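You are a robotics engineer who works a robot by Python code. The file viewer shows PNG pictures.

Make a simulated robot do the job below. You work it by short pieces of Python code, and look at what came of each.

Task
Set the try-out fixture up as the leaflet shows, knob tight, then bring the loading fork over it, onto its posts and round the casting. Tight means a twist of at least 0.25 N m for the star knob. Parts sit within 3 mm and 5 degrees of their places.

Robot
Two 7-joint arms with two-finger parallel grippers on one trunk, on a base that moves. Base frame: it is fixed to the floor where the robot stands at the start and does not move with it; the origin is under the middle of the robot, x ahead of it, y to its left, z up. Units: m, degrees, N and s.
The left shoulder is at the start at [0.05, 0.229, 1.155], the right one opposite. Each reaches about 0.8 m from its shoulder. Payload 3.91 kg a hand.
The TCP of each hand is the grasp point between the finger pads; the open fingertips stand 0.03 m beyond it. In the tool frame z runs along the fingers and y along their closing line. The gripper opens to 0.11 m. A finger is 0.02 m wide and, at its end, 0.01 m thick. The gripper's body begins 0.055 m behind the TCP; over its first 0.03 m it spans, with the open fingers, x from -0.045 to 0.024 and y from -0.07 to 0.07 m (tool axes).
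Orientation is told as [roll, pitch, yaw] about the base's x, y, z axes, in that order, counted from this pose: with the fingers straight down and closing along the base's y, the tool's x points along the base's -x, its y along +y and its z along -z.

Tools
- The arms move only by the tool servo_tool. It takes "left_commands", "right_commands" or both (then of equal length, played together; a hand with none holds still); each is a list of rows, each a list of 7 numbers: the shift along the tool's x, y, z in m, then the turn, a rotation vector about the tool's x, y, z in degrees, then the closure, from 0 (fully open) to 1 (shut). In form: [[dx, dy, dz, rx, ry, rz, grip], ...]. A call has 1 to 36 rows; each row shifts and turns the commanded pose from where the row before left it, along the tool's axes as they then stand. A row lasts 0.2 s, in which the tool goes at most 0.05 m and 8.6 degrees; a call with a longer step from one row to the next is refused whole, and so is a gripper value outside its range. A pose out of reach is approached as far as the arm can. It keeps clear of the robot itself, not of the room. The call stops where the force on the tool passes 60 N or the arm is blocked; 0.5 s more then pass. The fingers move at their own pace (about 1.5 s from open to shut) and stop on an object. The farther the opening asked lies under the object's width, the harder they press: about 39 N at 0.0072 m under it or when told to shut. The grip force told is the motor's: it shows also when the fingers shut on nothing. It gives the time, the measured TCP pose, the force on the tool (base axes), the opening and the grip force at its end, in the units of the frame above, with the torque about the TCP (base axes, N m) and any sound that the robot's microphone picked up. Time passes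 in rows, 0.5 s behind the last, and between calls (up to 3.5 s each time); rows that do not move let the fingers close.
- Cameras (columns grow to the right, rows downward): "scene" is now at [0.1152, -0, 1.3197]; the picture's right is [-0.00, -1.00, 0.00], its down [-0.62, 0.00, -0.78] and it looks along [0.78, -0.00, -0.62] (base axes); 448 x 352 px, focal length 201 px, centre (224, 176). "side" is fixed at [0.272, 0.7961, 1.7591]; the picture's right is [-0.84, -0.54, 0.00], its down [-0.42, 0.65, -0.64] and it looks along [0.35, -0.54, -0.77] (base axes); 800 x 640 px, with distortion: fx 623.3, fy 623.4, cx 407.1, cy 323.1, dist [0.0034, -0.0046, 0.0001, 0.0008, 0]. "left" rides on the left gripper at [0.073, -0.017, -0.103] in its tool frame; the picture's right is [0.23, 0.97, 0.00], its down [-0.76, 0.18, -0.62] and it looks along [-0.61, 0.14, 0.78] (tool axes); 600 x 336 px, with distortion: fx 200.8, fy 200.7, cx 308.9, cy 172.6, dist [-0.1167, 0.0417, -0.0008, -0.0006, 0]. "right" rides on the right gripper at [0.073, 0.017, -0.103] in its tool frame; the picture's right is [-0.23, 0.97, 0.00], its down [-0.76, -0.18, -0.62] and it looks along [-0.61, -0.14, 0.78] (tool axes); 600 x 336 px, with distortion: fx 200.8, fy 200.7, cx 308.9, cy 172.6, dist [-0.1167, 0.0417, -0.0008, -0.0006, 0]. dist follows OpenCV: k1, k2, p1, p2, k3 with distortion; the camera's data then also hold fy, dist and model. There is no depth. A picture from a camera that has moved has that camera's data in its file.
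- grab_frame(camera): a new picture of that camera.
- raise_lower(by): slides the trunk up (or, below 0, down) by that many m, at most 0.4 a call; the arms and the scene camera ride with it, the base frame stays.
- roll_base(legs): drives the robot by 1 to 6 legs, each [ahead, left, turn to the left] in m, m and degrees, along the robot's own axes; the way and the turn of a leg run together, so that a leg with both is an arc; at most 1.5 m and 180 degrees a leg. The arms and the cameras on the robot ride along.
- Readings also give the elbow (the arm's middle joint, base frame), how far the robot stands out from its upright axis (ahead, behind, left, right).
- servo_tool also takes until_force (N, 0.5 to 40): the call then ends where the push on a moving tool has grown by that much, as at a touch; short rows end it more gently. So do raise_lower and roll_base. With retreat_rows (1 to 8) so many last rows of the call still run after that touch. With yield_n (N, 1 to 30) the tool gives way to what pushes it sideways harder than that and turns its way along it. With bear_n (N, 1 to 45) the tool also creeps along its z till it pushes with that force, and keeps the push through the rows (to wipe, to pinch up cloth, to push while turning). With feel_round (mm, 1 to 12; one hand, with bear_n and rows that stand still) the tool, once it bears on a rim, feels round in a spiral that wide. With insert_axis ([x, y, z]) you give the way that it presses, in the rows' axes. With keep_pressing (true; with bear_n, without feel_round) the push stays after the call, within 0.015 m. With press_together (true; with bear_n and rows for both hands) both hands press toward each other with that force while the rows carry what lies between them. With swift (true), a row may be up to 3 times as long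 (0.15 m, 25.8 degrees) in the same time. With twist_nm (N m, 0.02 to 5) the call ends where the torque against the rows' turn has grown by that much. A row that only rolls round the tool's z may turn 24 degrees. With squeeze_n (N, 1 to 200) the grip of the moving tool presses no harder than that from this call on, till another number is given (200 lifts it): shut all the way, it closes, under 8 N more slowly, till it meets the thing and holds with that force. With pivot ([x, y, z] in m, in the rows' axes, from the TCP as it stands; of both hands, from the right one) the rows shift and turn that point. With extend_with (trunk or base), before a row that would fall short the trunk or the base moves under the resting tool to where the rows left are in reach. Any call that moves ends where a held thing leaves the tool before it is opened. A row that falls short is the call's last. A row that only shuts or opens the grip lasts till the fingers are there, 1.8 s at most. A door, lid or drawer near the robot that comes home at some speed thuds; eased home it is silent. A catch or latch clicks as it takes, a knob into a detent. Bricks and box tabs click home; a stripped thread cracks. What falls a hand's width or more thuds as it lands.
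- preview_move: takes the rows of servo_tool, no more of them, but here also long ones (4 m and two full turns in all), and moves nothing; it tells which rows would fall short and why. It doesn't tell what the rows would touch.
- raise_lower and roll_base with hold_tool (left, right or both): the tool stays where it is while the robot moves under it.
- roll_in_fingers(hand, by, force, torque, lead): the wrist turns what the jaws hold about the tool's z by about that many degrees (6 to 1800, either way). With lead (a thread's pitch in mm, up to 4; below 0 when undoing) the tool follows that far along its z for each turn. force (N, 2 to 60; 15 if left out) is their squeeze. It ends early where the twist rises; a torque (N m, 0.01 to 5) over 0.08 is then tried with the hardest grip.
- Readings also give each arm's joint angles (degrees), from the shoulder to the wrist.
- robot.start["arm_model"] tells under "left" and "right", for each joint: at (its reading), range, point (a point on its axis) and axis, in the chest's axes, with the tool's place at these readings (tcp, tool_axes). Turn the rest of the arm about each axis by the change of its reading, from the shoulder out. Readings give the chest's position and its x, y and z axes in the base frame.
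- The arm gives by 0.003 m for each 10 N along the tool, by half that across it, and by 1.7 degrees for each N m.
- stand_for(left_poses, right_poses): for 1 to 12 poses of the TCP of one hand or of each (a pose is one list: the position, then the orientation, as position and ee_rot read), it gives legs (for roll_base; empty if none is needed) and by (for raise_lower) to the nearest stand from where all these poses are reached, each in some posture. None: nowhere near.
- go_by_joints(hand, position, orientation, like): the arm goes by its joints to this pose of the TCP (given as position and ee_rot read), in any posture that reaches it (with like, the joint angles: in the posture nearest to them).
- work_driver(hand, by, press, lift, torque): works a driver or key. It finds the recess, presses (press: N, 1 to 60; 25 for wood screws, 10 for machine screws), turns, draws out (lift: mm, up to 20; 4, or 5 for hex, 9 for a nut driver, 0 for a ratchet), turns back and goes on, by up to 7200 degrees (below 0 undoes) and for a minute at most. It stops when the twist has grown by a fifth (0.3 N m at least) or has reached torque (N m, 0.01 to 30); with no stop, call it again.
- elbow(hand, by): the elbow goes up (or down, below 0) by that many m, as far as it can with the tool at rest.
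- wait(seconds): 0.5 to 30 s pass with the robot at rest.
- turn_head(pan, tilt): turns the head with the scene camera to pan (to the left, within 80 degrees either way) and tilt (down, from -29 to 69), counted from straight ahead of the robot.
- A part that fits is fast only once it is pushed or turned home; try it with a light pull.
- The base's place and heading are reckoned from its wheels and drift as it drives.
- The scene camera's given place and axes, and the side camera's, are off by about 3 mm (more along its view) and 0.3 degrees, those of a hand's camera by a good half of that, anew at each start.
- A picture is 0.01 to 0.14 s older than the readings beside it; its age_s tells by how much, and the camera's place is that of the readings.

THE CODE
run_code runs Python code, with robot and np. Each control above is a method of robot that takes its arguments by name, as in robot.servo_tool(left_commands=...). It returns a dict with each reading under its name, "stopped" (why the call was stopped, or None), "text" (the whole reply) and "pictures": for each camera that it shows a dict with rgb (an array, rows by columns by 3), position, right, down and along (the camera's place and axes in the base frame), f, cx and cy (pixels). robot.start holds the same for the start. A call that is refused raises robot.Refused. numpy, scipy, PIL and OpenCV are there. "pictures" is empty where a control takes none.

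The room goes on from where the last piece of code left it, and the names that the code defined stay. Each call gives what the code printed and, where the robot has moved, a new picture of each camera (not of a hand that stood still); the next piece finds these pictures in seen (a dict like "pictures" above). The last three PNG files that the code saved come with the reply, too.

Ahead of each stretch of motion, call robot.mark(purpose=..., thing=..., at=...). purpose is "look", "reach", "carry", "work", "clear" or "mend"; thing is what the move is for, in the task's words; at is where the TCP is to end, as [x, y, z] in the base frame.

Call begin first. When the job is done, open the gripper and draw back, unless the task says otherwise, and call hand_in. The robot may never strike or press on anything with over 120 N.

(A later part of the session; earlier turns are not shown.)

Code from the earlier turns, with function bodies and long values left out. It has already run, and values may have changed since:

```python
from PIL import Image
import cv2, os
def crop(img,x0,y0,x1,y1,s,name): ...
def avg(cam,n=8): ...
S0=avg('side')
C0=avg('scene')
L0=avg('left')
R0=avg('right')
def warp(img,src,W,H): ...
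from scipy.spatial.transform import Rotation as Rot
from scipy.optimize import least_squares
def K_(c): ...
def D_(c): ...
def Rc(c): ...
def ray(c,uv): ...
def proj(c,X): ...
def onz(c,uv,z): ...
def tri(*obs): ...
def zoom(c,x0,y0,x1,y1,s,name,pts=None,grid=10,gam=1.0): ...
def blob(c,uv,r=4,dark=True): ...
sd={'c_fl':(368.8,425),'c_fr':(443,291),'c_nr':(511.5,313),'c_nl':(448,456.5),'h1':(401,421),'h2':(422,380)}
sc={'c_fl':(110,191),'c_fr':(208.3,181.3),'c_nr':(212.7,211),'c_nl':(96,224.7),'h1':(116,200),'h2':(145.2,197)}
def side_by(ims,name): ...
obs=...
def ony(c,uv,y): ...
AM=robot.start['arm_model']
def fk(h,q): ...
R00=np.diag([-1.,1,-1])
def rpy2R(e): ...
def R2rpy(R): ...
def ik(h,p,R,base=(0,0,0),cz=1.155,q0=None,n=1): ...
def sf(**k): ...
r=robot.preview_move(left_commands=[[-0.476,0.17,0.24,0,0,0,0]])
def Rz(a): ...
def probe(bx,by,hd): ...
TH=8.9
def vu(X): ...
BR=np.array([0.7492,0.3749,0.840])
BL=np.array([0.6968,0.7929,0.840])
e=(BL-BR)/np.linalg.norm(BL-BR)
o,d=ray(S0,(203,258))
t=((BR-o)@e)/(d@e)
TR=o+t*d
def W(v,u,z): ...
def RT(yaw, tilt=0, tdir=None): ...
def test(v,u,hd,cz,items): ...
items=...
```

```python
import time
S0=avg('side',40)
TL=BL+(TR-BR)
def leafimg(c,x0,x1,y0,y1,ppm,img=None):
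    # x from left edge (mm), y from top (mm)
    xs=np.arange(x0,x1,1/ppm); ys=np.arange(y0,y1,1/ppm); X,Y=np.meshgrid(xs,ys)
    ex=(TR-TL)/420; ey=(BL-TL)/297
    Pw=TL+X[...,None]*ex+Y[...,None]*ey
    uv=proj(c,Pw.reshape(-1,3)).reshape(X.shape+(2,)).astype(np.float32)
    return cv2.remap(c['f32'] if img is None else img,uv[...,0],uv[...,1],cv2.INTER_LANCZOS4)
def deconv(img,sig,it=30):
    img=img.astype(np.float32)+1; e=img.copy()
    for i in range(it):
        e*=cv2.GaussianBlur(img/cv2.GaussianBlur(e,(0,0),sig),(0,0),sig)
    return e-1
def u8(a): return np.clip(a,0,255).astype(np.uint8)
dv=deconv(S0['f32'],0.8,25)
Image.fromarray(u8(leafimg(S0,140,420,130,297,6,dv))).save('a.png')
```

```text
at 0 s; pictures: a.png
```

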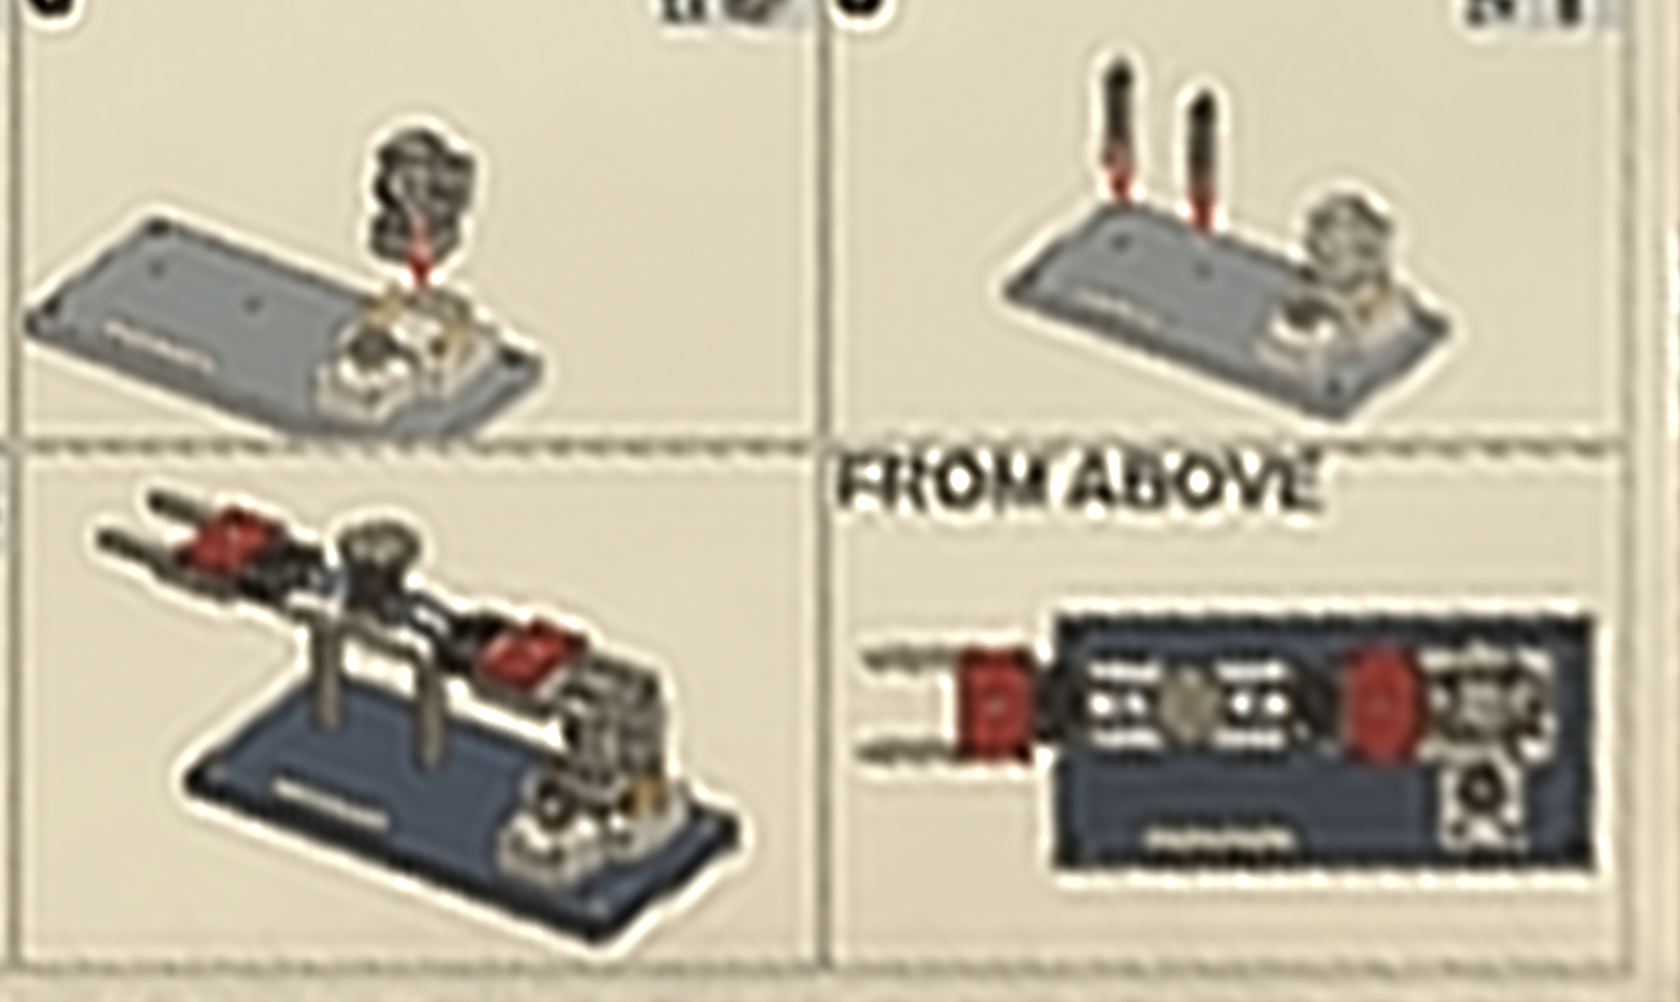

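```python
LOG=[]
def show(r,hs=('left','right')):
    print('stopped:',r.get('stopped'),'t',r.get('time'))
    for h in hs:
        if h+'_position' in r:
            p=np.array(r[h+'_position'])
            print(h,'p',p,'vu',vu(p).round(4),'rpy',r[h+'_ee_rot'],'F',r.get(h+'_wrist_force'),'T',r.get(h+'_torque'),'w',r.get(h+'_gripper_width'),'g',r.get(h+'_grasp_force'),'\n   q',r.get(h+'_joint angles'),'elbow',r.get(h+'_elbow'))
    ks=[k for k in r if not k.startswith(('left_','right_')) and k not in('pictures','text','stopped','time','chest axes','stands out','trunk travel left (down, up)','head pan, tilt')]
    print({k:r[k] for k in ks})
ST=dict(robot.start)
def upd(r):
    ST.update({k:v for k,v in r.items() if k!='pictures'}); LOG.append({k:v for k,v in r.items() if k!='pictures'}); return r
def leg_to(v,u,hd):
    x,y,h=ST['robot x, y, heading']; t=W(v,u,0); d=Rz(-h)@(t-[x,y,0]); th=np.radians(TH+hd-h)
    V=np.eye(2) if abs(th)<1e-4 else np.array([[np.sin(th),-(1-np.cos(th))],[1-np.cos(th),np.sin(th)]])/th
    a=np.linalg.solve(V,d[:2]); return [float(a[0]),float(a[1]),float(np.degrees(th))]
leg=leg_to(0.173,0.0,-30); print(leg)
robot.mark(purpose='reach',thing='star knob',at=list(map(float,W(0.586,-0.04,1.11))))
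r=upd(robot.roll_base(legs=[leg])); print(r['text'])
```

```text
[0.16412700016078025, 0.056056899858254204, -21.200000000000003]
time: 1.8
left_position: [0.5883, 0.0512, 1.111]
left_ee_rot: [0.1, 0.0, -20.9]
left_wrist_force: [-0.9, -1.0, 0.0]
left_torque: [-0.01, 0.01, 0.0]
left_gripper_width: 0.1102
left_grasp_force: 0.1
left_joint angles: [104.3, 46.2, -78.4, 114.4, -71.5, 105.4, -108.3]
left_elbow: [0.5808, 0.3392, 1.2102]
right_position: [0.4609, -0.2756, 1.2104]
right_ee_rot: [0.0, -0.1, -20.9]
right_wrist_force: [0.1, -0.2, -0.2]
right_torque: [-0.04, -0.01, 0.01]
right_gripper_width: 0.1099
right_grasp_force: 0.0
right_joint angles: [115.5, 42.1, -75.2, 102.9, -62.0, 115.2, -110.3]
right_elbow: [0.269, -0.4649, 1.2687]
trunk travel left (down, up): [-0.375, 0.128]
robot x, y, heading: [0.1734, 0.0261, -20.9]
stands out: [0.424, 0.295, 0.503, 0.49]
chest position: [0.1719, 0.0247, 1.1548]
chest axes: [[0.9342, -0.3568, -0.0002], [0.3568, 0.9342, -0.0001], [0.0003, 0.0, 1.0]]
head pan, tilt: [-0.1, 38.6]
at 2 s; pictures: scene, right, left, side
```

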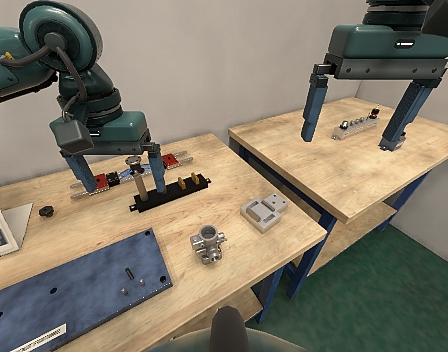

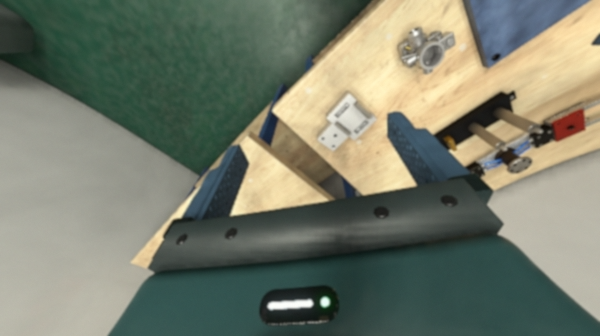

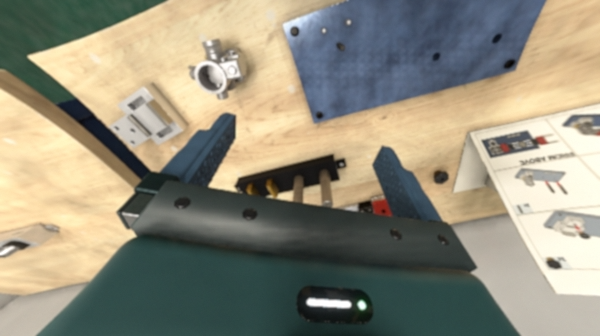

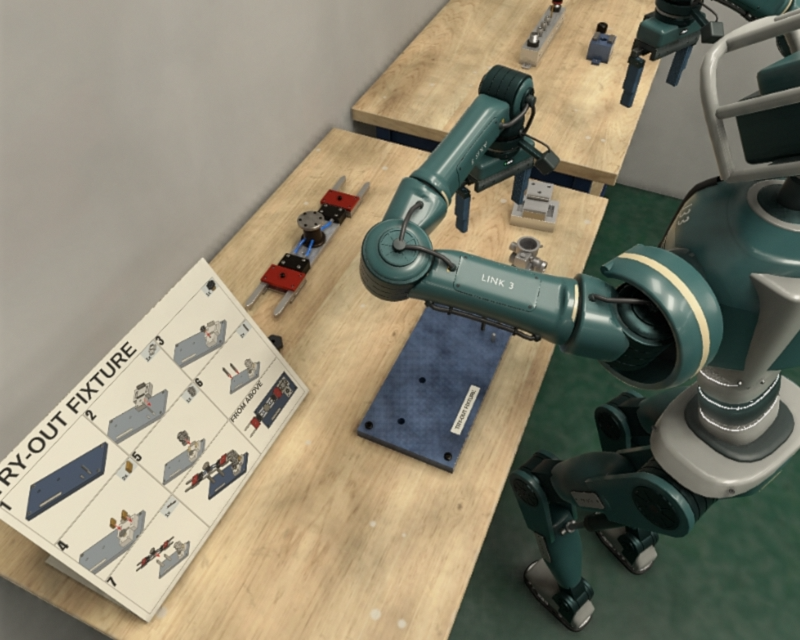

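```python
V={}
def addview(name,c,cam,stand):
    c=dict(c); c['cam']=cam; c['stand']=stand; V[name]=c; return c
addview('S0',S0,'side',0);addview('C0',C0,'scene',0);addview('L0',L0,'left',0);addview('R0',R0,'right',0)
STAND=1
def snap(name,cam,n=8):
    c=addview(name,avg(cam,n),cam,STAND if cam!='side' else 0)
    if cam in('left','right'): c['tcp']=np.array(ST[cam+'_position']); c['rpy']=np.array(ST[cam+'_ee_rot'])
    return c
L1=snap('L1','left');R1=snap('R1','right');C1=snap('C1','scene')
zoom(L1,90,0,560,215,3.5,'a.png',grid=20); zoom(C1,20,160,310,352,5,'b.png',grid=20); zoom(R1,300,10,600,190,5,'c.png',grid=20)
def tcp_from_cam(c):
    s=-1 if c['cam']=='left' else 1
    return c['position']-rpy2R(c['rpy'])@np.array([0.073,0.017*s,-0.103])
for c in (L1,R1): print(c['tcp'],tcp_from_cam(c),rpy2R(c['rpy']).T@Rc(c).T)
```

```text
[0.5883 0.0512 1.111 ] [0.5888 0.0503 1.1108] [[ 0.2298 -0.7611 -0.6066]
 [ 0.9732  0.1812  0.1413]
 [ 0.0024 -0.6228  0.7823]]
[ 0.4609 -0.2756  1.2104] [ 0.4608 -0.2743  1.2104] [[-0.2269 -0.7625 -0.6058]
 [ 0.9739 -0.1774 -0.1415]
 [ 0.0004 -0.6221  0.7829]]
at 2 s; pictures: a.png, b.png, c.png
```

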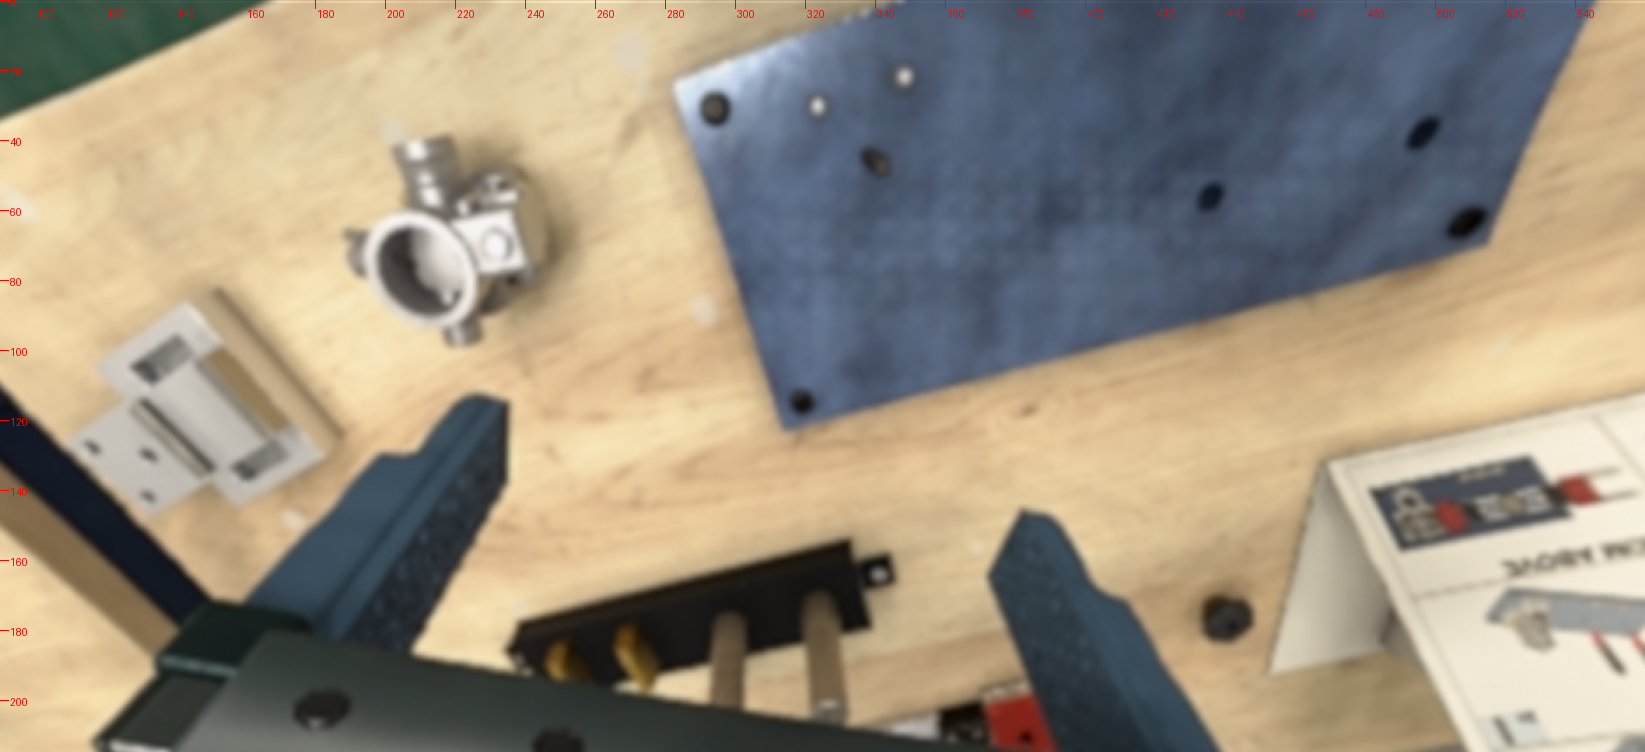

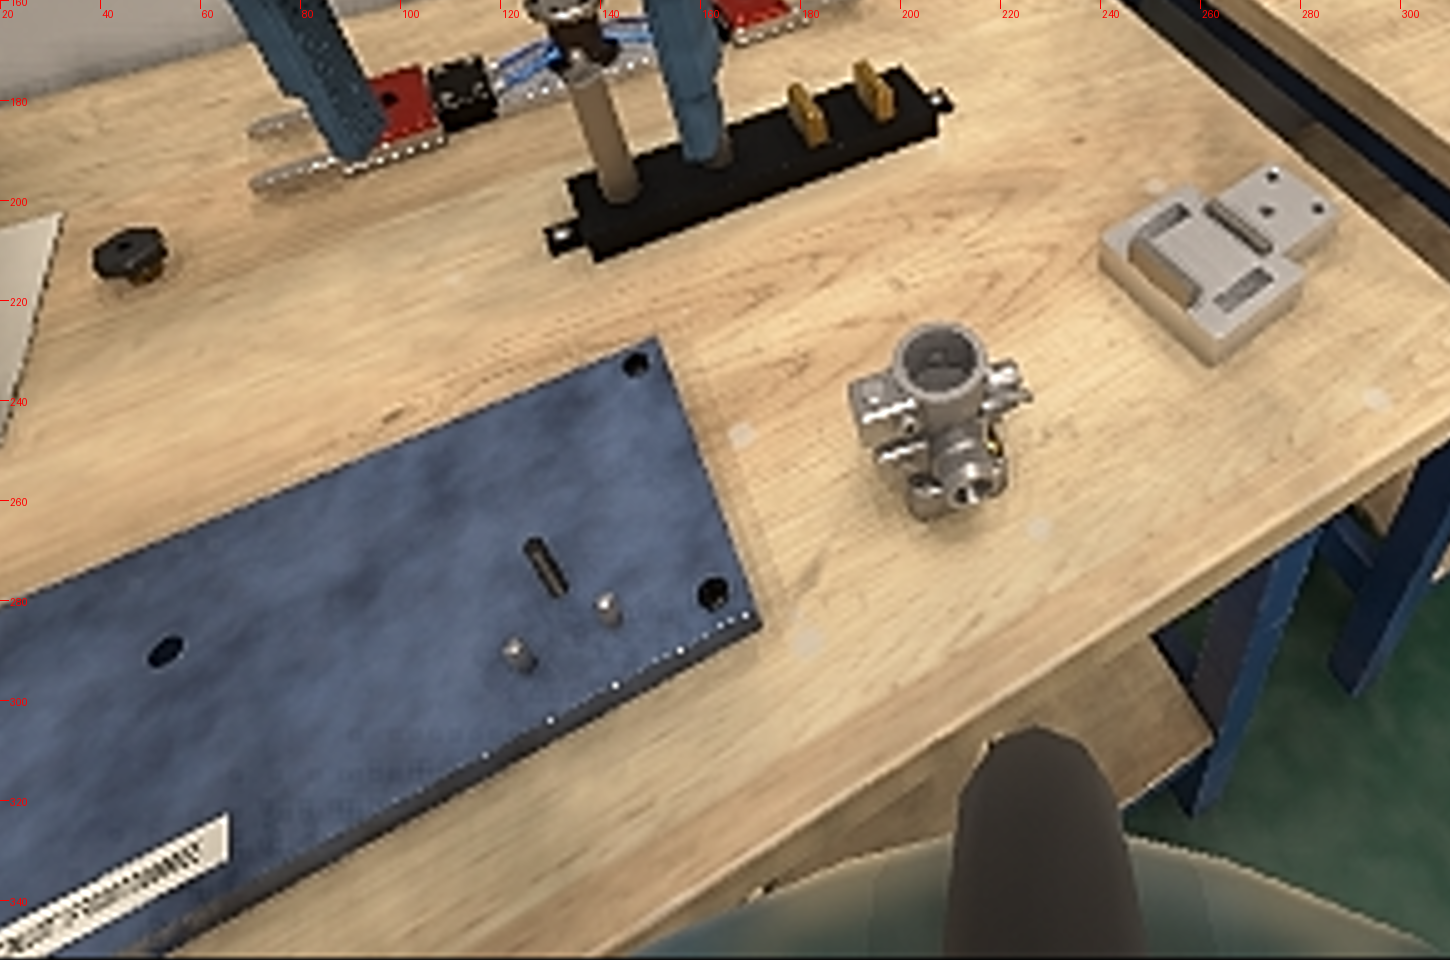

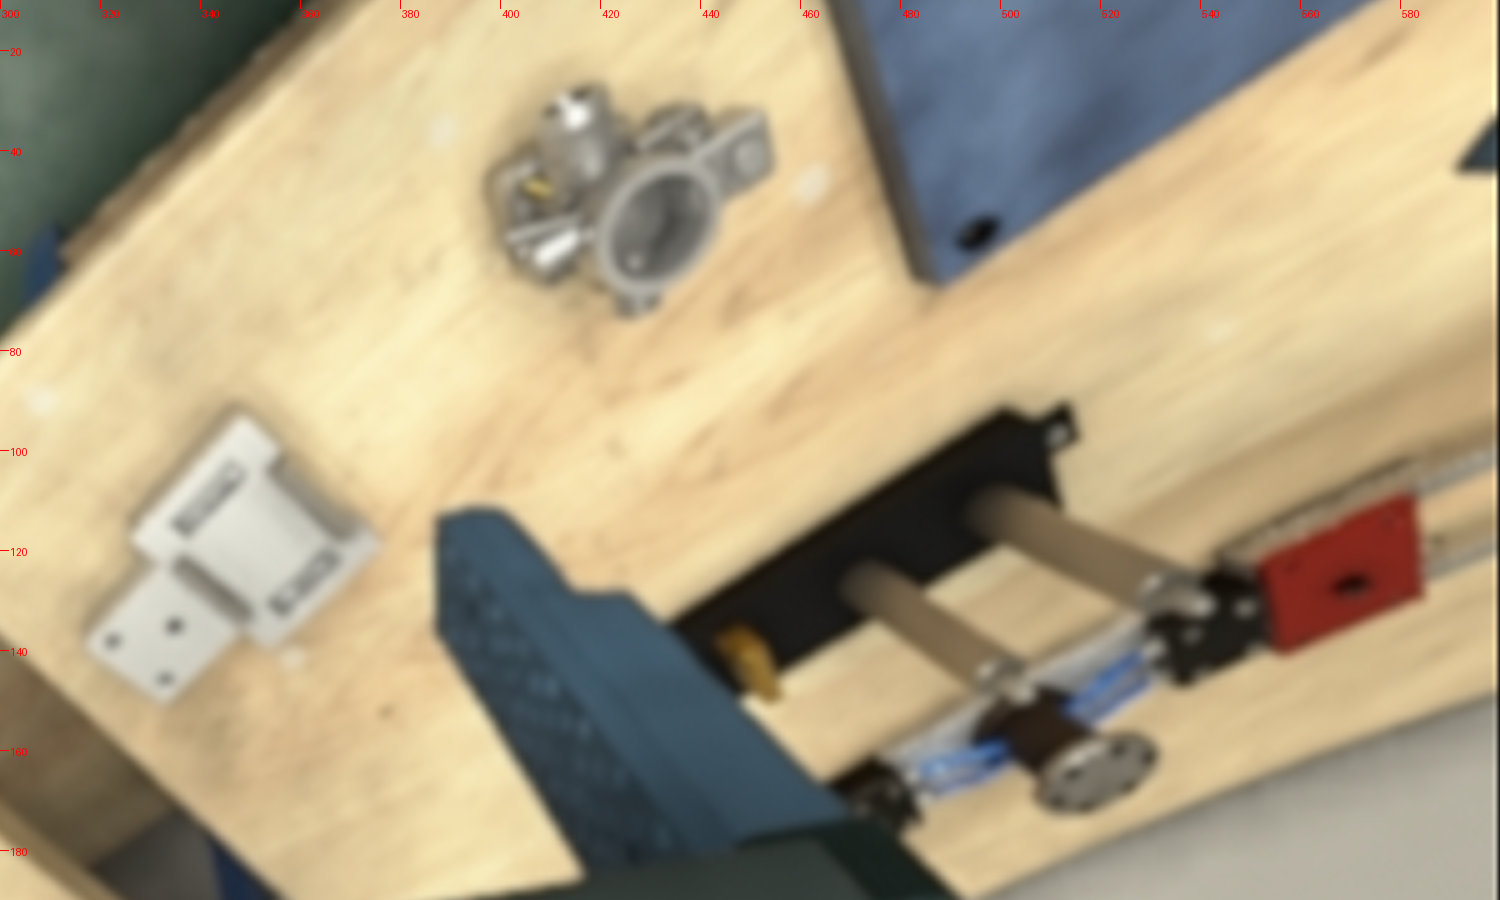

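```python
OBS={}   # (view,pt)->(uv,sigma)
PT={}    # pt-> xyz
PLANE={} # pt->plane name
PL={'table':0.840,'plate':0.857,'nest0':0.864}
CAMP={k:np.zeros(6) for k in('side','scene','left','right')}
DR={0:np.zeros(3),1:np.zeros(3)}
DV={}
def drift_apply(s,p):
    d=DR[s]; return Rz(d[2])@(np.array(p)-[0.55,0.1,0])+[0.55+d[0],0.1+d[1],0]
def drift_inv(s,p):
    d=DR[s]; return Rz(-d[2])@(np.array(p)-[0.55+d[0],0.1+d[1],0])+[0.55,0.1,0]
def cc(name):
    c=V[name]; q=dict(c); R=Rc(c); m=CAMP[c['cam']]
    if name in DV: m=m+DV[name]
    p=c['position']+R.T@m[:3]; R2=Rot.from_rotvec(np.radians(m[3:])).as_matrix().T@R
    s=c['stand']; p=drift_apply(s,p); R2=R2@Rz(DR[s][2]).T
    q['position']=p;q['right'],q['down'],q['along']=R2; return q
def ob(v,pt,uv,sig=0.3): OBS[(v,pt)]=(np.array(uv,float),sig)
def ba(verbose=True,pv=True):
    pts=sorted({p for v,p in OBS}); views=sorted({v for v,p in OBS}); cams=list(CAMP); sts=[s for s in DR if s!=0]; pls=list(PL)
    for p in pts:
        if p not in PT:
            o=[(cc(v),OBS[(v,q)][0]) for v,q in OBS if q==p]
            PT[p]=onz(*o[0],PL[PLANE[p]]) if p in PLANE else tri(*o)[0]
    dvs=[v for v in views if V[v]['cam']!='side'] if pv else []
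    for v in dvs: DV.setdefault(v,np.zeros(6))
    x0=np.r_[np.concatenate([CAMP[c] for c in cams]),np.concatenate([DR[s] for s in sts]),[PL[k] for k in pls],np.concatenate([DV[v] for v in dvs]+[[]]),np.concatenate([PT[p] for p in pts])]
    byv={v:[p for (w,p) in OBS if w==v] for v in views}
    def unpack(x):
        i=0
        for c in cams: CAMP[c]=x[i:i+6].copy(); i+=6
        for s in sts: DR[s]=x[i:i+3].copy(); i+=3
        for k in pls: PL[k]=x[i]; i+=1
        for v in dvs: DV[v]=x[i:i+6].copy(); i+=6
        for p in pts: PT[p]=x[i:i+3].copy(); i+=3
    UV={v:np.array([OBS[(v,p)][0] for p in byv[v]]) for v in views}; SG={v:np.array([OBS[(v,p)][1] for p in byv[v]])[:,None] for v in views}
    def f(x):
        unpack(x); r=[]
        for v in views:
            e=(np.atleast_2d(proj(cc(v),[PT[p] for p in byv[v]]))-UV[v])/SG[v]
            n=np.linalg.norm(e,axis=1,keepdims=True); e=e*np.sqrt(2*4*(np.sqrt(1+n**2/4)-1))/np.maximum(n,1e-9)
            r.append(e.ravel())
        for c in cams:
            k=1 if c in('side','scene') else 0.55
            r.append(CAMP[c]/(k*np.array([.002,.002,.004,.25,.25,.25])))
        for s in sts: r.append(DR[s]/[.01,.01,1.])
        for v in dvs: r.append(DV[v]/np.array([.0002]*3+[.03]*3))
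        r.append([(PT[p][2]-PL[PLANE[p]])/0.0002 for p in pts if p in PLANE])
        r.append([(PL[k]-0.85)/1 for k in pls])
        return np.concatenate(r)
    res=least_squares(f,x0,x_scale='jac',method='lm',max_nfev=len(x0)*8); unpack(res.x)
    if verbose:
        print('cost',res.cost,'n',len(res.fun)-len(x0))
        for c in cams: print(c,(CAMP[c][:3]*1000).round(1),CAMP[c][3:].round(2))
        for s in sts: print('drift',s,(DR[s][:2]*1000).round(1),DR[s][2].round(2))
        print(PL)
        for v in views:
            e=np.atleast_2d(proj(cc(v),[PT[p] for p in byv[v]]))-UV[v]
            print(v,len(e),'rms %.2f'%np.sqrt((e**2).mean()),[(p,x.round(1).tolist()) for p,x in zip(byv[v],e) if np.abs(x).max()>0.7])
def bob(v,pt,uv,r=4,dark=True,sig=0.25): 
    b=blob(V[v],uv,r,dark); ob(v,pt,b,sig); return b
for k in sd:
    bob('S0',k,sd[k],5); bob('C0',k,sc[k],2 if k!='c_nl' else 3); PLANE[k]='plate'
for k,uv,r_ in [('c_nr',(294,31),6),('c_fr',(319,114.5),5),('c_fl',(509,63.5),7),('h1',(496.5,38),6),('h2',(435.5,56),6)]: bob('L1',k,uv,r_)
for k,uv,r_ in [('c_nr',(162.5,278.5),4),('c_fr',(147,232.5),3),('h2',(53,290),5)]: bob('C1',k,uv,r_)
bob('R1','c_fr',(495.5,56.5),6); bob('R0','c_nr',(410.3,108.3),4)
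for k,uv in [('c_nl',(387,144)),('c_fl',(369,192.5)),('c_fr',(235,185.3)),('h1',(362,178)),('h2',(324,176))]: bob('L0',k,uv,3)
for v,l in {'S0':[(538.9,191.8),(532.7,183.4),(548.5,186.3)],'C0':[(317.2,185.2),(320.5,180.6),(327,187)],'R0':[(281.3,170.8),(277.3,178.6),(270,170)],'L1':[(132.5,129.8),(132.3,141.8),(116.5,127.6)],'C1':[(273.4,202),(274.5,195),(283.5,201.6)],'R1':[(335,135),(333.2,145.6),(322.5,138)]}.items():
    for k,uv in zip(('n_stud','n_hf','n_hn'),l):
        PLANE[k]='nest0'
        if v=='C0': ob(v,k,uv,0.6)
        else: bob(v,k,uv,2 if v=='C1' else 3,sig=0.35)
# paint spots
spots={'sp1':{'S0':(502.8,200.5),'C1':(251.3,197),'L1':(174,148),'R1':(358.5,141.6)},
'sp2':{'C0':(328.2,219),'C1':(295.2,239.6),'R1':(308.3,90),'R0':(269,128.3)},
'sp3':{'S0':(549,275.6),'C0':(262.4,219.2),'C1':(227.8,265.6),'R1':(388.7,35.6),'R0':(345.7,111.4)},
'sp4':{'C1':(168.3,246.8),'L1':(291.3,88.4),'R1':(462.2,47)},
'sp5':{'S0':(529.6,314.5),'C1':(181.6,288.2),'L1':(270.5,14.5)}}
for k,d in spots.items():
    PLANE[k]='table'
    for v,uv in d.items(): ob(v,k,uv,0.5)
for v,uv in {'S0':(272.5,340.8),'C1':(44.6,209),'L1':(441,177.3)}.items(): ob(v,'knob',uv,0.6)
for v,uv in {'S0':(309,391),'C0':(129.3,170.5),'L1':(469,131.3)}.items(): ob(v,'leafBR',uv,0.7)
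for v,uv in {'C1':(32.6,202.3),'R0':(498.5,195),'L1':(452.5,192.5)}.items(): ob(v,'leafRear',uv,0.7)
for k,uv in [('pinR_top',(323.6,30.2)),('pinL_top',(348.3,21.8))]:
    ob('L1',k,uv,0.3); ob('S0',k,obs[k][0],0.4); ob('C0',k,obs[k][1],0.4)
ob('C1','pinR_top',(141.3,280.5),0.4);ob('C1','pinL_top',(122.5,289.7),0.4)
ob('S0','stud_top',obs['stud_top'][0],0.5);ob('C0','stud_top',obs['stud_top'][1],0.5);ob('C1','stud_top',(126.3,268.5),0.5);ob('L1','stud_top',(341.3,47.3),0.5)
t0=time.time(); ba(); print(time.time()-t0)
for p in PT: print(p,PT[p],vu(PT[p]))
```

```text
cost 103.57483879951069 n 124
side [ 0.8 -0.5  1.6] [0.05 0.11 0.02]
scene [-0.8  0.6  0.5] [-0.1   0.04  0.01]
left [ 0.8 -0.  -1.2] [0.02 0.05 0.04]
right [-0.6  0.5  2. ] [-0.1  -0.05 -0.02]
drift 1 [ 0.2 -3.8] -0.51
{'table': np.float64(0.8380425669250547), 'plate': np.float64(0.8593195151819784), 'nest0': np.float64(0.8670762247620822)}
C0 15 rms 0.26 [('leafBR', [-1.0, 0.3])]
C1 16 rms 0.25 []
L0 5 rms 0.13 []
L1 17 rms 0.37 [('knob', [0.6, 1.6])]
R0 7 rms 1.30 [('n_hf', [-0.6, -1.0]), ('n_hn', [2.0, 4.2])]
R1 8 rms 1.01 [('n_hf', [-2.9, -2.7])]
S0 17 rms 0.91 [('n_hn', [-1.0, 5.1])]
4.53364896774292
c_fl [0.6107 0.3826 0.8595] [0.6626 0.2835 0.8595]
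c_fr [0.6614 0.0561 0.8594] [ 0.6621 -0.0469  0.8594]
c_nl [0.4729 0.3612 0.8594] [0.5231 0.2836 0.8594]
c_nr [0.5231 0.035  0.8593] [ 0.5222 -0.0463  0.8593]
h1 [0.5702 0.3458 0.8592] [0.6169 0.2534 0.8592]
h2 [0.584  0.2567 0.8592] [0.6167 0.1632 0.8592]
knob [0.8572 0.3338 0.8618] [0.8986 0.1972 0.8618]
leafBR [0.744  0.3744 0.8421] [0.793  0.2548 0.8421]
leafRear [0.9267 0.3914 0.8465] [0.9761 0.2434 0.8465]
n_hf [ 0.6542 -0.3372  0.8671] [ 0.5941 -0.4344  0.8671]
n_hn [ 0.6183 -0.3485  0.8671] [ 0.5569 -0.44    0.8671]
n_stud [ 0.6286 -0.3175  0.867 ] [ 0.5719 -0.4109  0.867 ]
pinL_top [0.5212 0.1127 0.8769] [0.5324 0.0307 0.8769]
pinR_top [0.527 0.077 0.876] [ 0.5326 -0.0054  0.876 ]
sp1 [ 0.6968 -0.2796  0.838 ] [ 0.6452 -0.384   0.838 ]
sp2 [ 0.5074 -0.315   0.8381] [ 0.4525 -0.3897  0.8381]
sp3 [ 0.5073 -0.1157  0.838 ] [ 0.4833 -0.1928  0.838 ]
sp4 [0.6121 0.0111 0.838 ] [ 0.6064 -0.0837  0.838 ]
sp5 [0.496 0.001 0.838] [ 0.4902 -0.0758  0.838 ]
stud_top [0.5502 0.0986 0.8988] [0.5588 0.0123 0.8988]
at 2 s; pictures: none, as the robot has not moved
```

```python
for v,l in {'S0':[(538.9,191.8),(532.7,183.4),(548.5,186.3)],'R0':[(281.3,170.8),(277.3,178.6),(270,170)],'L1':[(132.5,129.8),(132.3,141.8),(116.5,127.6)],'C1':[(273.4,202),(274.5,195),(283.5,201.6)],'R1':[(335,135),(333.2,145.6),(322.5,138)]}.items():
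    for k,uv in zip(('n_stud','n_hf','n_hn'),l): ob(v,k,uv,0.35)
ob('L1','knob',(441.3,178.8),0.8)
ba()
for p in PT: print(p,PT[p],vu(PT[p]))
# ---------- motion helpers (world = refined frame; reported = robot's own frame)
from scipy.spatial.transform import Slerp
def cam_pose_tcp(h,c):
    s=-1 if h=='left' else 1
    Rct=CAMROT[h]; R=Rc(c).T@Rct.T
    return c['position']-R@np.array([0.073,0.017*s,-0.103]),R
CAMROT={}
for h,c in (('left',L0),('right',R0)):
    Rt=np.array(AM[h]['tool_axes']).T; u_,s_,vt_=np.linalg.svd(Rt); Rt=u_@vt_
    CAMROT[h]=Rt.T@Rc(c).T; print(h,CAMROT[h],Rt.T@(c['position']-(np.array(AM[h]['tcp'])+robot.start['chest position'])))
for h,c in (('left',L1),('right',R1)):
    p,R=cam_pose_tcp(h,c); print(p,R2rpy(R))
```

```text
cost 23.629221447291908 n 124
side [ 0.7 -0.2  1.8] [0.08 0.15 0.06]
scene [-0.6  0.6  0.8] [-0.12  0.02  0.07]
left [ 0.8  0.  -1.3] [0.03 0.05 0.06]
right [-0.5  0.5  1.8] [-0.11 -0.02 -0.04]
drift 1 [-0.  -3.9] -0.49
{'table': np.float64(0.8385750612074736), 'plate': np.float64(0.8598903392036975), 'nest0': np.float64(0.8670731698437218)}
C0 15 rms 0.23 [('leafBR', [-1.0, 0.2])]
C1 16 rms 0.21 []
L0 5 rms 0.12 []
L1 17 rms 0.21 []
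R0 7 rms 0.21 []
R1 8 rms 0.14 []
S0 17 rms 0.19 []
c_fl [0.6103 0.3823 0.86  ] [0.6621 0.2833 0.86  ]
c_fr [0.6607 0.056  0.8599] [ 0.6615 -0.0469  0.8599]
c_nl [0.4727 0.3609 0.86  ] [0.5228 0.2834 0.86  ]
c_nr [0.5227 0.035  0.8599] [ 0.5218 -0.0463  0.8599]
h1 [0.5698 0.3455 0.8597] [0.6164 0.2532 0.8597]
h2 [0.5835 0.2565 0.8598] [0.6162 0.1631 0.8598]
knob [0.8568 0.3336 0.8635] [0.8981 0.197  0.8635]
leafBR [0.7434 0.374  0.8427] [0.7924 0.2545 0.8427]
leafRear [0.9244 0.3901 0.8483] [0.9737 0.2424 0.8483]
n_hf [ 0.6531 -0.3373  0.8671] [ 0.593  -0.4342  0.8671]
n_hn [ 0.6185 -0.3475  0.8671] [ 0.5573 -0.439   0.8671]
n_stud [ 0.6283 -0.3174  0.8671] [ 0.5717 -0.4108  0.8671]
pinL_top [0.5208 0.1126 0.8774] [0.532  0.0307 0.8774]
pinR_top [0.5266 0.077  0.8765] [ 0.5322 -0.0054  0.8765]
sp1 [ 0.6962 -0.2793  0.8386] [ 0.6446 -0.3837  0.8386]
sp2 [ 0.5071 -0.3147  0.8386] [ 0.4523 -0.3893  0.8386]
sp3 [ 0.5069 -0.1156  0.8386] [ 0.4829 -0.1926  0.8386]
sp4 [0.6116 0.0112 0.8386] [ 0.606  -0.0836  0.8386]
sp5 [0.4956 0.001  0.8386] [ 0.4898 -0.0757  0.8386]
stud_top [0.5497 0.0985 0.8993] [0.5583 0.0122 0.8993]
left [[ 0.2263 -0.7621 -0.6066]
 [ 0.9741  0.1768  0.1413]
 [-0.0005 -0.6229  0.7823]] [ 0.0723 -0.0173 -0.1037]
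right [[-0.2268 -0.7612 -0.6076]
 [ 0.9739 -0.1767 -0.1422]
 [ 0.0009 -0.624   0.7814]] [ 0.0734  0.0171 -0.1036]
[0.5888 0.0503 1.1108] [ -0.0597  -0.0369 -20.6936]
[ 0.4606 -0.2741  1.2103] [  0.0549   0.0246 -20.9036]
at 2 s; pictures: none, as the robot has not moved
```

```python
for h,s in (('left',1),('right',-1)):
    r_=np.array([0.2267*s,0.97396,0]); a_=np.array([-0.6072,0.1414*s,0.7818]); a_-=r_*(r_@a_); a_/=np.linalg.norm(a_); CAMROT[h]=np.c_[r_,np.cross(a_,r_),a_]
CAMPOS={'left':np.array([0.0729,-0.0171,-0.1035]),'right':np.array([0.0729,0.0171,-0.1035])}
def cam_pose_tcp(h,c):
    R=Rc(c).T@CAMROT[h].T; return c['position']-R@CAMPOS[h],R
def r2w(p,R,s=None):
    s=STAND if s is None else s; return drift_apply(s,p),Rz(DR[s][2])@R
def w2r(p,R): return drift_inv(STAND,p),Rz(-DR[STAND][2])@R
def cur(h):
    c=robot.grab_frame(camera=h)['pictures'][h]; return r2w(*cam_pose_tcp(h,c))
def smooth_path(wps,blend=0.35,vmax=0.04,wmax=7.5,N=None,ease=True):
    # wps: list of (p,R,grip)
    L=[max(np.linalg.norm(b[0]-a[0])/vmax,np.degrees(Rot.from_matrix(a[1].T@b[1]).magnitude())/wmax,1e-3) for a,b in zip(wps,wps[1:])]
    S=np.r_[0,np.cumsum(L)]; sl=Slerp(S,Rot.from_matrix([w[1] for w in wps])); Pp=np.array([w[0] for w in wps]); Gg=np.array([w[2] for w in wps],float)
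    def lin(s): 
        s=min(max(s,0),S[-1]); return np.array([np.interp(s,S,Pp[:,i]) for i in range(3)]),sl(s)
    def at(s):
        for i in range(1,len(wps)-1):
            b=(wps[i][3] if len(wps[i])>3 else blend)*min(L[i-1],L[i])
            if b>0 and abs(s-S[i])<b:
                t=(s-S[i]+b)/(2*b); p0,r0=lin(S[i]-b);p1,r1=lin(S[i]);p2,r2=lin(S[i]+b)
                ra=Slerp([0,1],Rot.concatenate([r0,r1]))(t); rb=Slerp([0,1],Rot.concatenate([r1,r2]))(t)
                return (1-t)**2*p0+2*t*(1-t)*p1+t*t*p2,Slerp([0,1],Rot.concatenate([ra,rb]))(t).as_matrix()
        p,r=lin(s); return p,r.as_matrix()
    n=N or int(np.ceil(S[-1]+(2 if ease else 0)))
    w=np.ones(n)
    if ease and n>=3:
        for i,k in enumerate((0.35,0.7)):
            if n>=2*i+3: w[i]=k; w[-1-i]=k*0.85
    ss=np.cumsum(w)/w.sum()*S[-1]
    return [at(s)+(float(np.interp(s,S,Gg)),) for s in ss]
def torows(p,R,path):
    rows=[]
    for p2,R2,g in path:
        rows.append([float(x) for x in np.r_[R.T@(p2-p),np.degrees(Rot.from_matrix(R.T@R2).as_rotvec()),min(max(g,0),1)]]); p,R=p2,R2
    return rows
GR={'left':0.,'right':0.}
def gw(w): return float(1-w/0.11)
def handpts(h,w):
    s=-1 if h=='left' else 1; o=[]
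    def box(x,y,z,n=(3,3,3)):
        for a in np.linspace(*x,n[0]):
            for b in np.linspace(*y,n[1]):
                for c in np.linspace(*z,n[2]): o.append((a,b,c))
    for sg in (1,-1):
        box((-.01,.01),(sg*w/2,sg*(w/2+.01)),(0,.03),(2,2,3)); box((-.012,.012),(sg*w/2,sg*(w/2+.016)),(-.055,0),(2,2,4))
    box((-.045,.026),(-.072,.072),(-.115,-.055),(5,11,5)); box((.06,.115),(s*.017-.028,s*.017+.028),(-.15,-.09))
    for z in np.linspace(-.235,-.115,9):
        for a in np.arange(0,360,20): o.append((.047*np.cos(np.radians(a)),.047*np.sin(np.radians(a)),z))
    return np.array(o)
BR=PT['leafBR'].copy(); BR[2]=0.841; dl=BR-np.array([0.7492,0.3749,0.840]); BL=np.array([0.6968,0.7929,0.840])+dl; TR=np.array([0.8968,0.3934,1.0991])+dl+[0,-0.003,0]; TL=BL+TR-BR
RF=PT['leafRear'].copy(); RF[2]=0.84
def drect(X,O,A,B):
    a=A-O;b=B-O; s=np.clip((X-O)@a/(a@a),0,1); t=np.clip((X-O)@b/(b@b),0,1)
    return np.linalg.norm(X-(O+s[:,None]*a+t[:,None]*b),axis=1).min()
def clear_leaf(h,p,R,g):
    X=p+handpts(h,0.11*(1-g))@R.T
    return min(drect(X,BR,BL,TR),drect(X,RF,RF+BL-BR,TR)),X[:,2].min()
def plan(h,wps,**k):
    p,R=cur(h); path=smooth_path([(p,R,GR[h])]+wps,**k); return path,torows(p,R,path)
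def go(purpose,thing,left=None,right=None,preview=False,**k):
    kw={}; n=max(len(x[1]) for x in (left,right) if x)
    for h,x in (('left',left),('right',right)):
        if x: kw[h+'_commands']=x[1]+[[0,0,0,0,0,0,x[1][-1][6]]]*(n-len(x[1]))
    if preview: print(n,'rows:',robot.preview_move(**kw)['text']); return
    main=k.pop('main',None); x={'left':left,'right':right}[main] if main else (left or right)
    if purpose: robot.mark(purpose=purpose,thing=thing,at=[float(a) for a in drift_inv(STAND,x[0][-1][0])])
    r=upd(robot.servo_tool(**kw,**k)); hs=[]
    for h,x in (('left',left),('right',right)):
        if x:
            GR[h]=x[1][-1][6]; hs.append(h); p,R=cur(h); e=x[0][-1]
            print(h,'true vu',vu(p),'err mm',(vu(p-e[0])*1000).round(1),'deg',np.degrees(vu(Rot.from_matrix(R@e[1].T).as_rotvec())).round(2))
    show(r,hs); return r
Rl=RT(-8,42,0); nrm=np.cross(TR-BR,BL-BR); nrm/=np.linalg.norm(nrm); nrm*=np.sign(nrm[2])
tgt=BR+(BL-BR)*(85/420)+(TR-BR)*(55/297)
pl=tgt+nrm*0.172-Rl@CAMPOS['left']
gk=gw(0.062)
PL1=plan('left',[(pl-Rl[:,2]*0.06+[0,0,0.02],RT(-10,34,0),gk),(pl,Rl,gk)])
print(vu(pl),[np.round(clear_leaf('left',*x),3).tolist() for x in PL1[0]])
go('reach','star knob',left=PL1,preview=True)
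```

```text
[0.7979 0.3497 0.9474] [[0.345, 1.077], [0.321, 1.069], [0.286, 1.059], [0.253, 1.049], [0.221, 1.039], [0.192, 1.03], [0.166, 1.021], [0.146, 1.012], [0.131, 1.003], [0.115, 0.994], [0.1, 0.986], [0.081, 0.973], [0.049, 0.944], [0.029, 0.924], [0.018, 0.915]]
15 rows: every row is in reach
at 2 s; pictures: scene, side
```

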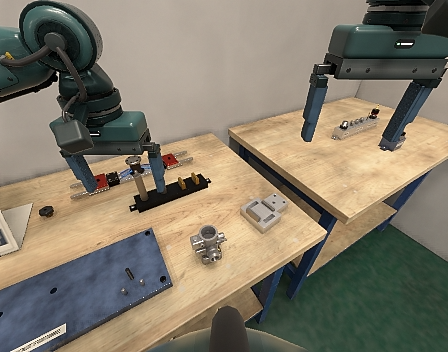

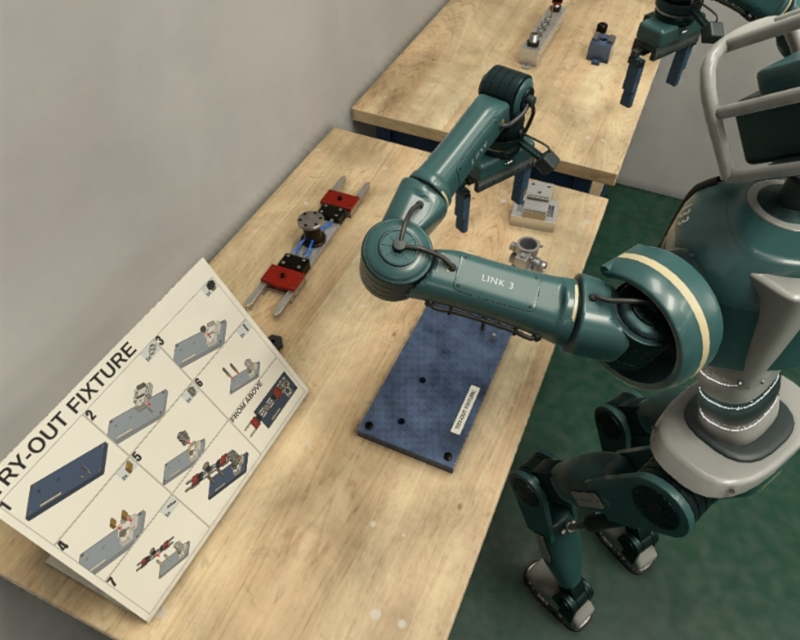

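```python
r=go('look','leaflet',left=PL1)
L2=snap('L2','left',24)
c=cc('L2')
dv=deconv(L2['f32'],1.0,15)
Image.fromarray(u8(leafimg(c,140,430,130,305,6,dv))).save('a.png')
```

```text
left true vu [0.7999 0.3491 0.9482] err mm [ 2.  -0.6  0.8] deg [-0.15 -0.07 -0.1 ]
stopped: None t 5.3
left p [0.7321 0.4738 0.9477] vu [0.7966 0.3548 0.9477] rpy [7.1, -41.7, -1.3] F [-0.6, 0.0, -0.2] T [-0.01, 0.02, -0.02] w 0.0625 g 0.2 
   q [97.7, 111.4, -106.3, 108.7, -121.4, 46.6, -147.9] elbow [0.3194, 0.5323, 1.1321]
{"left joints allow a turn about the tool's z of": [30.0, -350.0], 'robot x, y, heading': [0.1739, 0.0262, -20.9], 'chest position': [0.1728, 0.0254, 1.1496]}
at 5 s; pictures: scene, left, side, a.png
```

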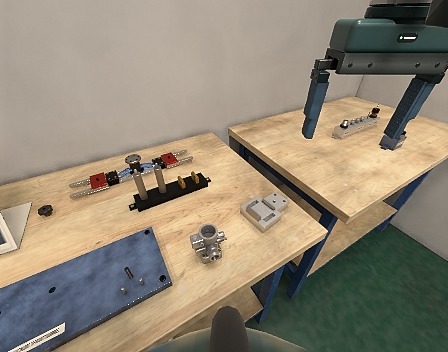

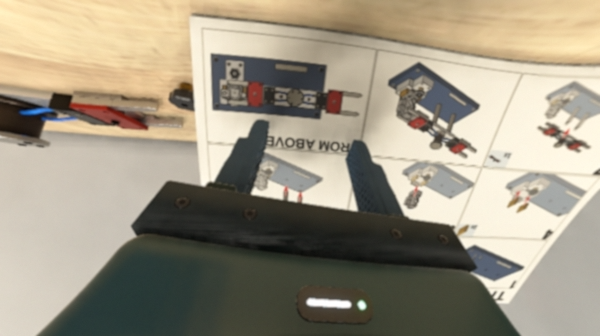

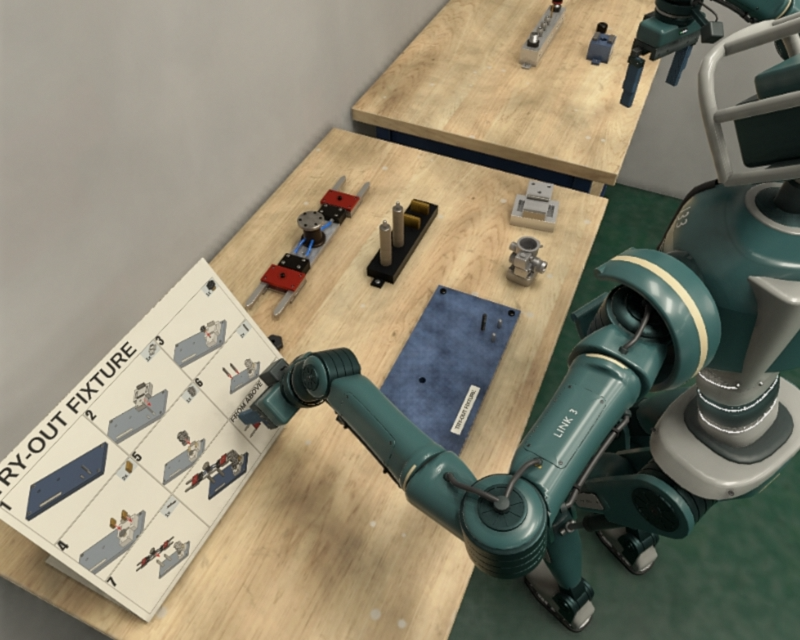

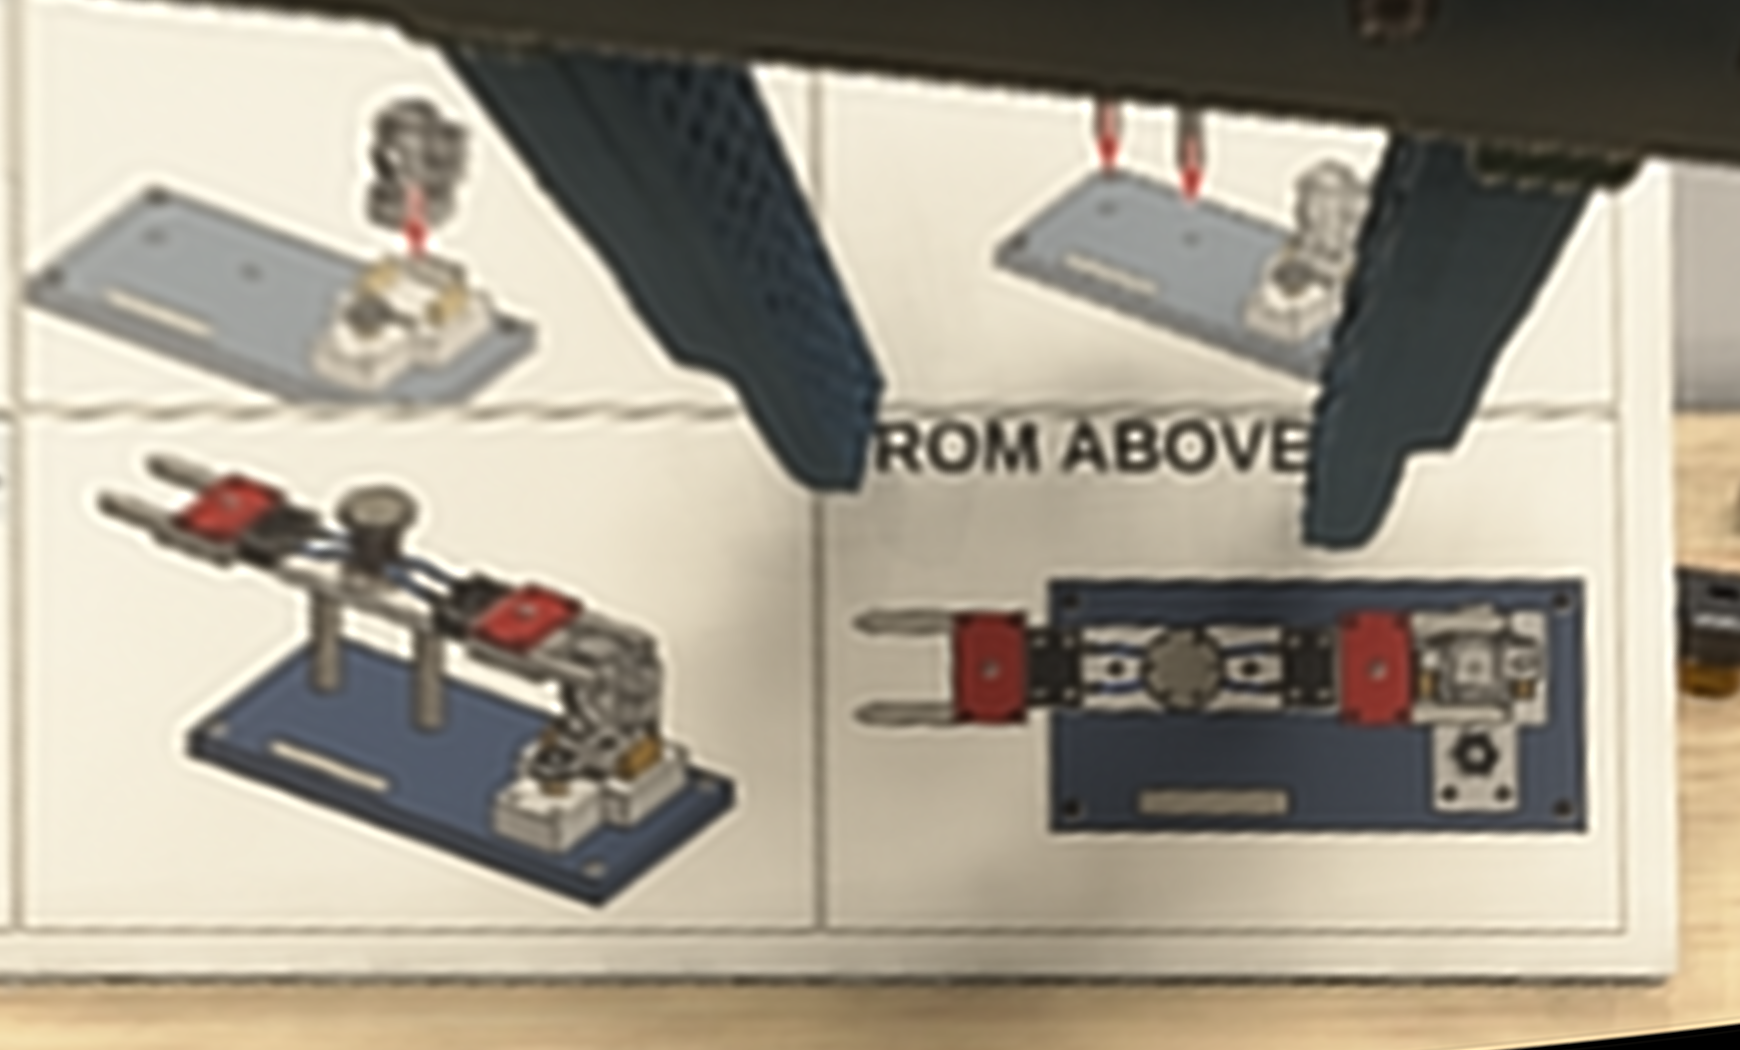

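```python
L2=snap('L2','left',60); c=cc('L2')
dv=deconv(L2['f32'],1.05,60)
def I(a): return Image.fromarray(u8(a))
side_by([I(leafimg(c,355,410,222,272,15,dv)),I(leafimg(c,215,268,225,278,14,dv))],'a.png')
side_by([I(leafimg(c,192,226,142,174,22,dv)),I(leafimg(c,345,372,152,184,22,dv))],'b.png')
def ortho(c,v0,v1,u0,u1,z,ppm,img=None):
    # top view: +v up, +u left
    us=np.arange(u1,u0,-0.001/ppm); vs=np.arange(v1,v0,-0.001/ppm); U,Vv=np.meshgrid(us,vs)
    Pw=np.stack([Vv,U,np.full_like(U,z)],-1).reshape(-1,3)@Rz(TH).T
    uv=proj(c,Pw).reshape(U.shape+(2,)).astype(np.float32)
    return cv2.remap(c['f32'] if img is None else img,uv[...,0],uv[...,1],cv2.INTER_CUBIC)
side_by([I(ortho(cc(n),0.47,0.61,-0.24,-0.10,0.915,4,deconv(V[n]['f32'],s,20) if s else None)) for n,s in (('L1',1.0),('R1',1.0),('C1',0))],'c.png')
```

```text
at 5 s; pictures: a.png, b.png, c.png
```

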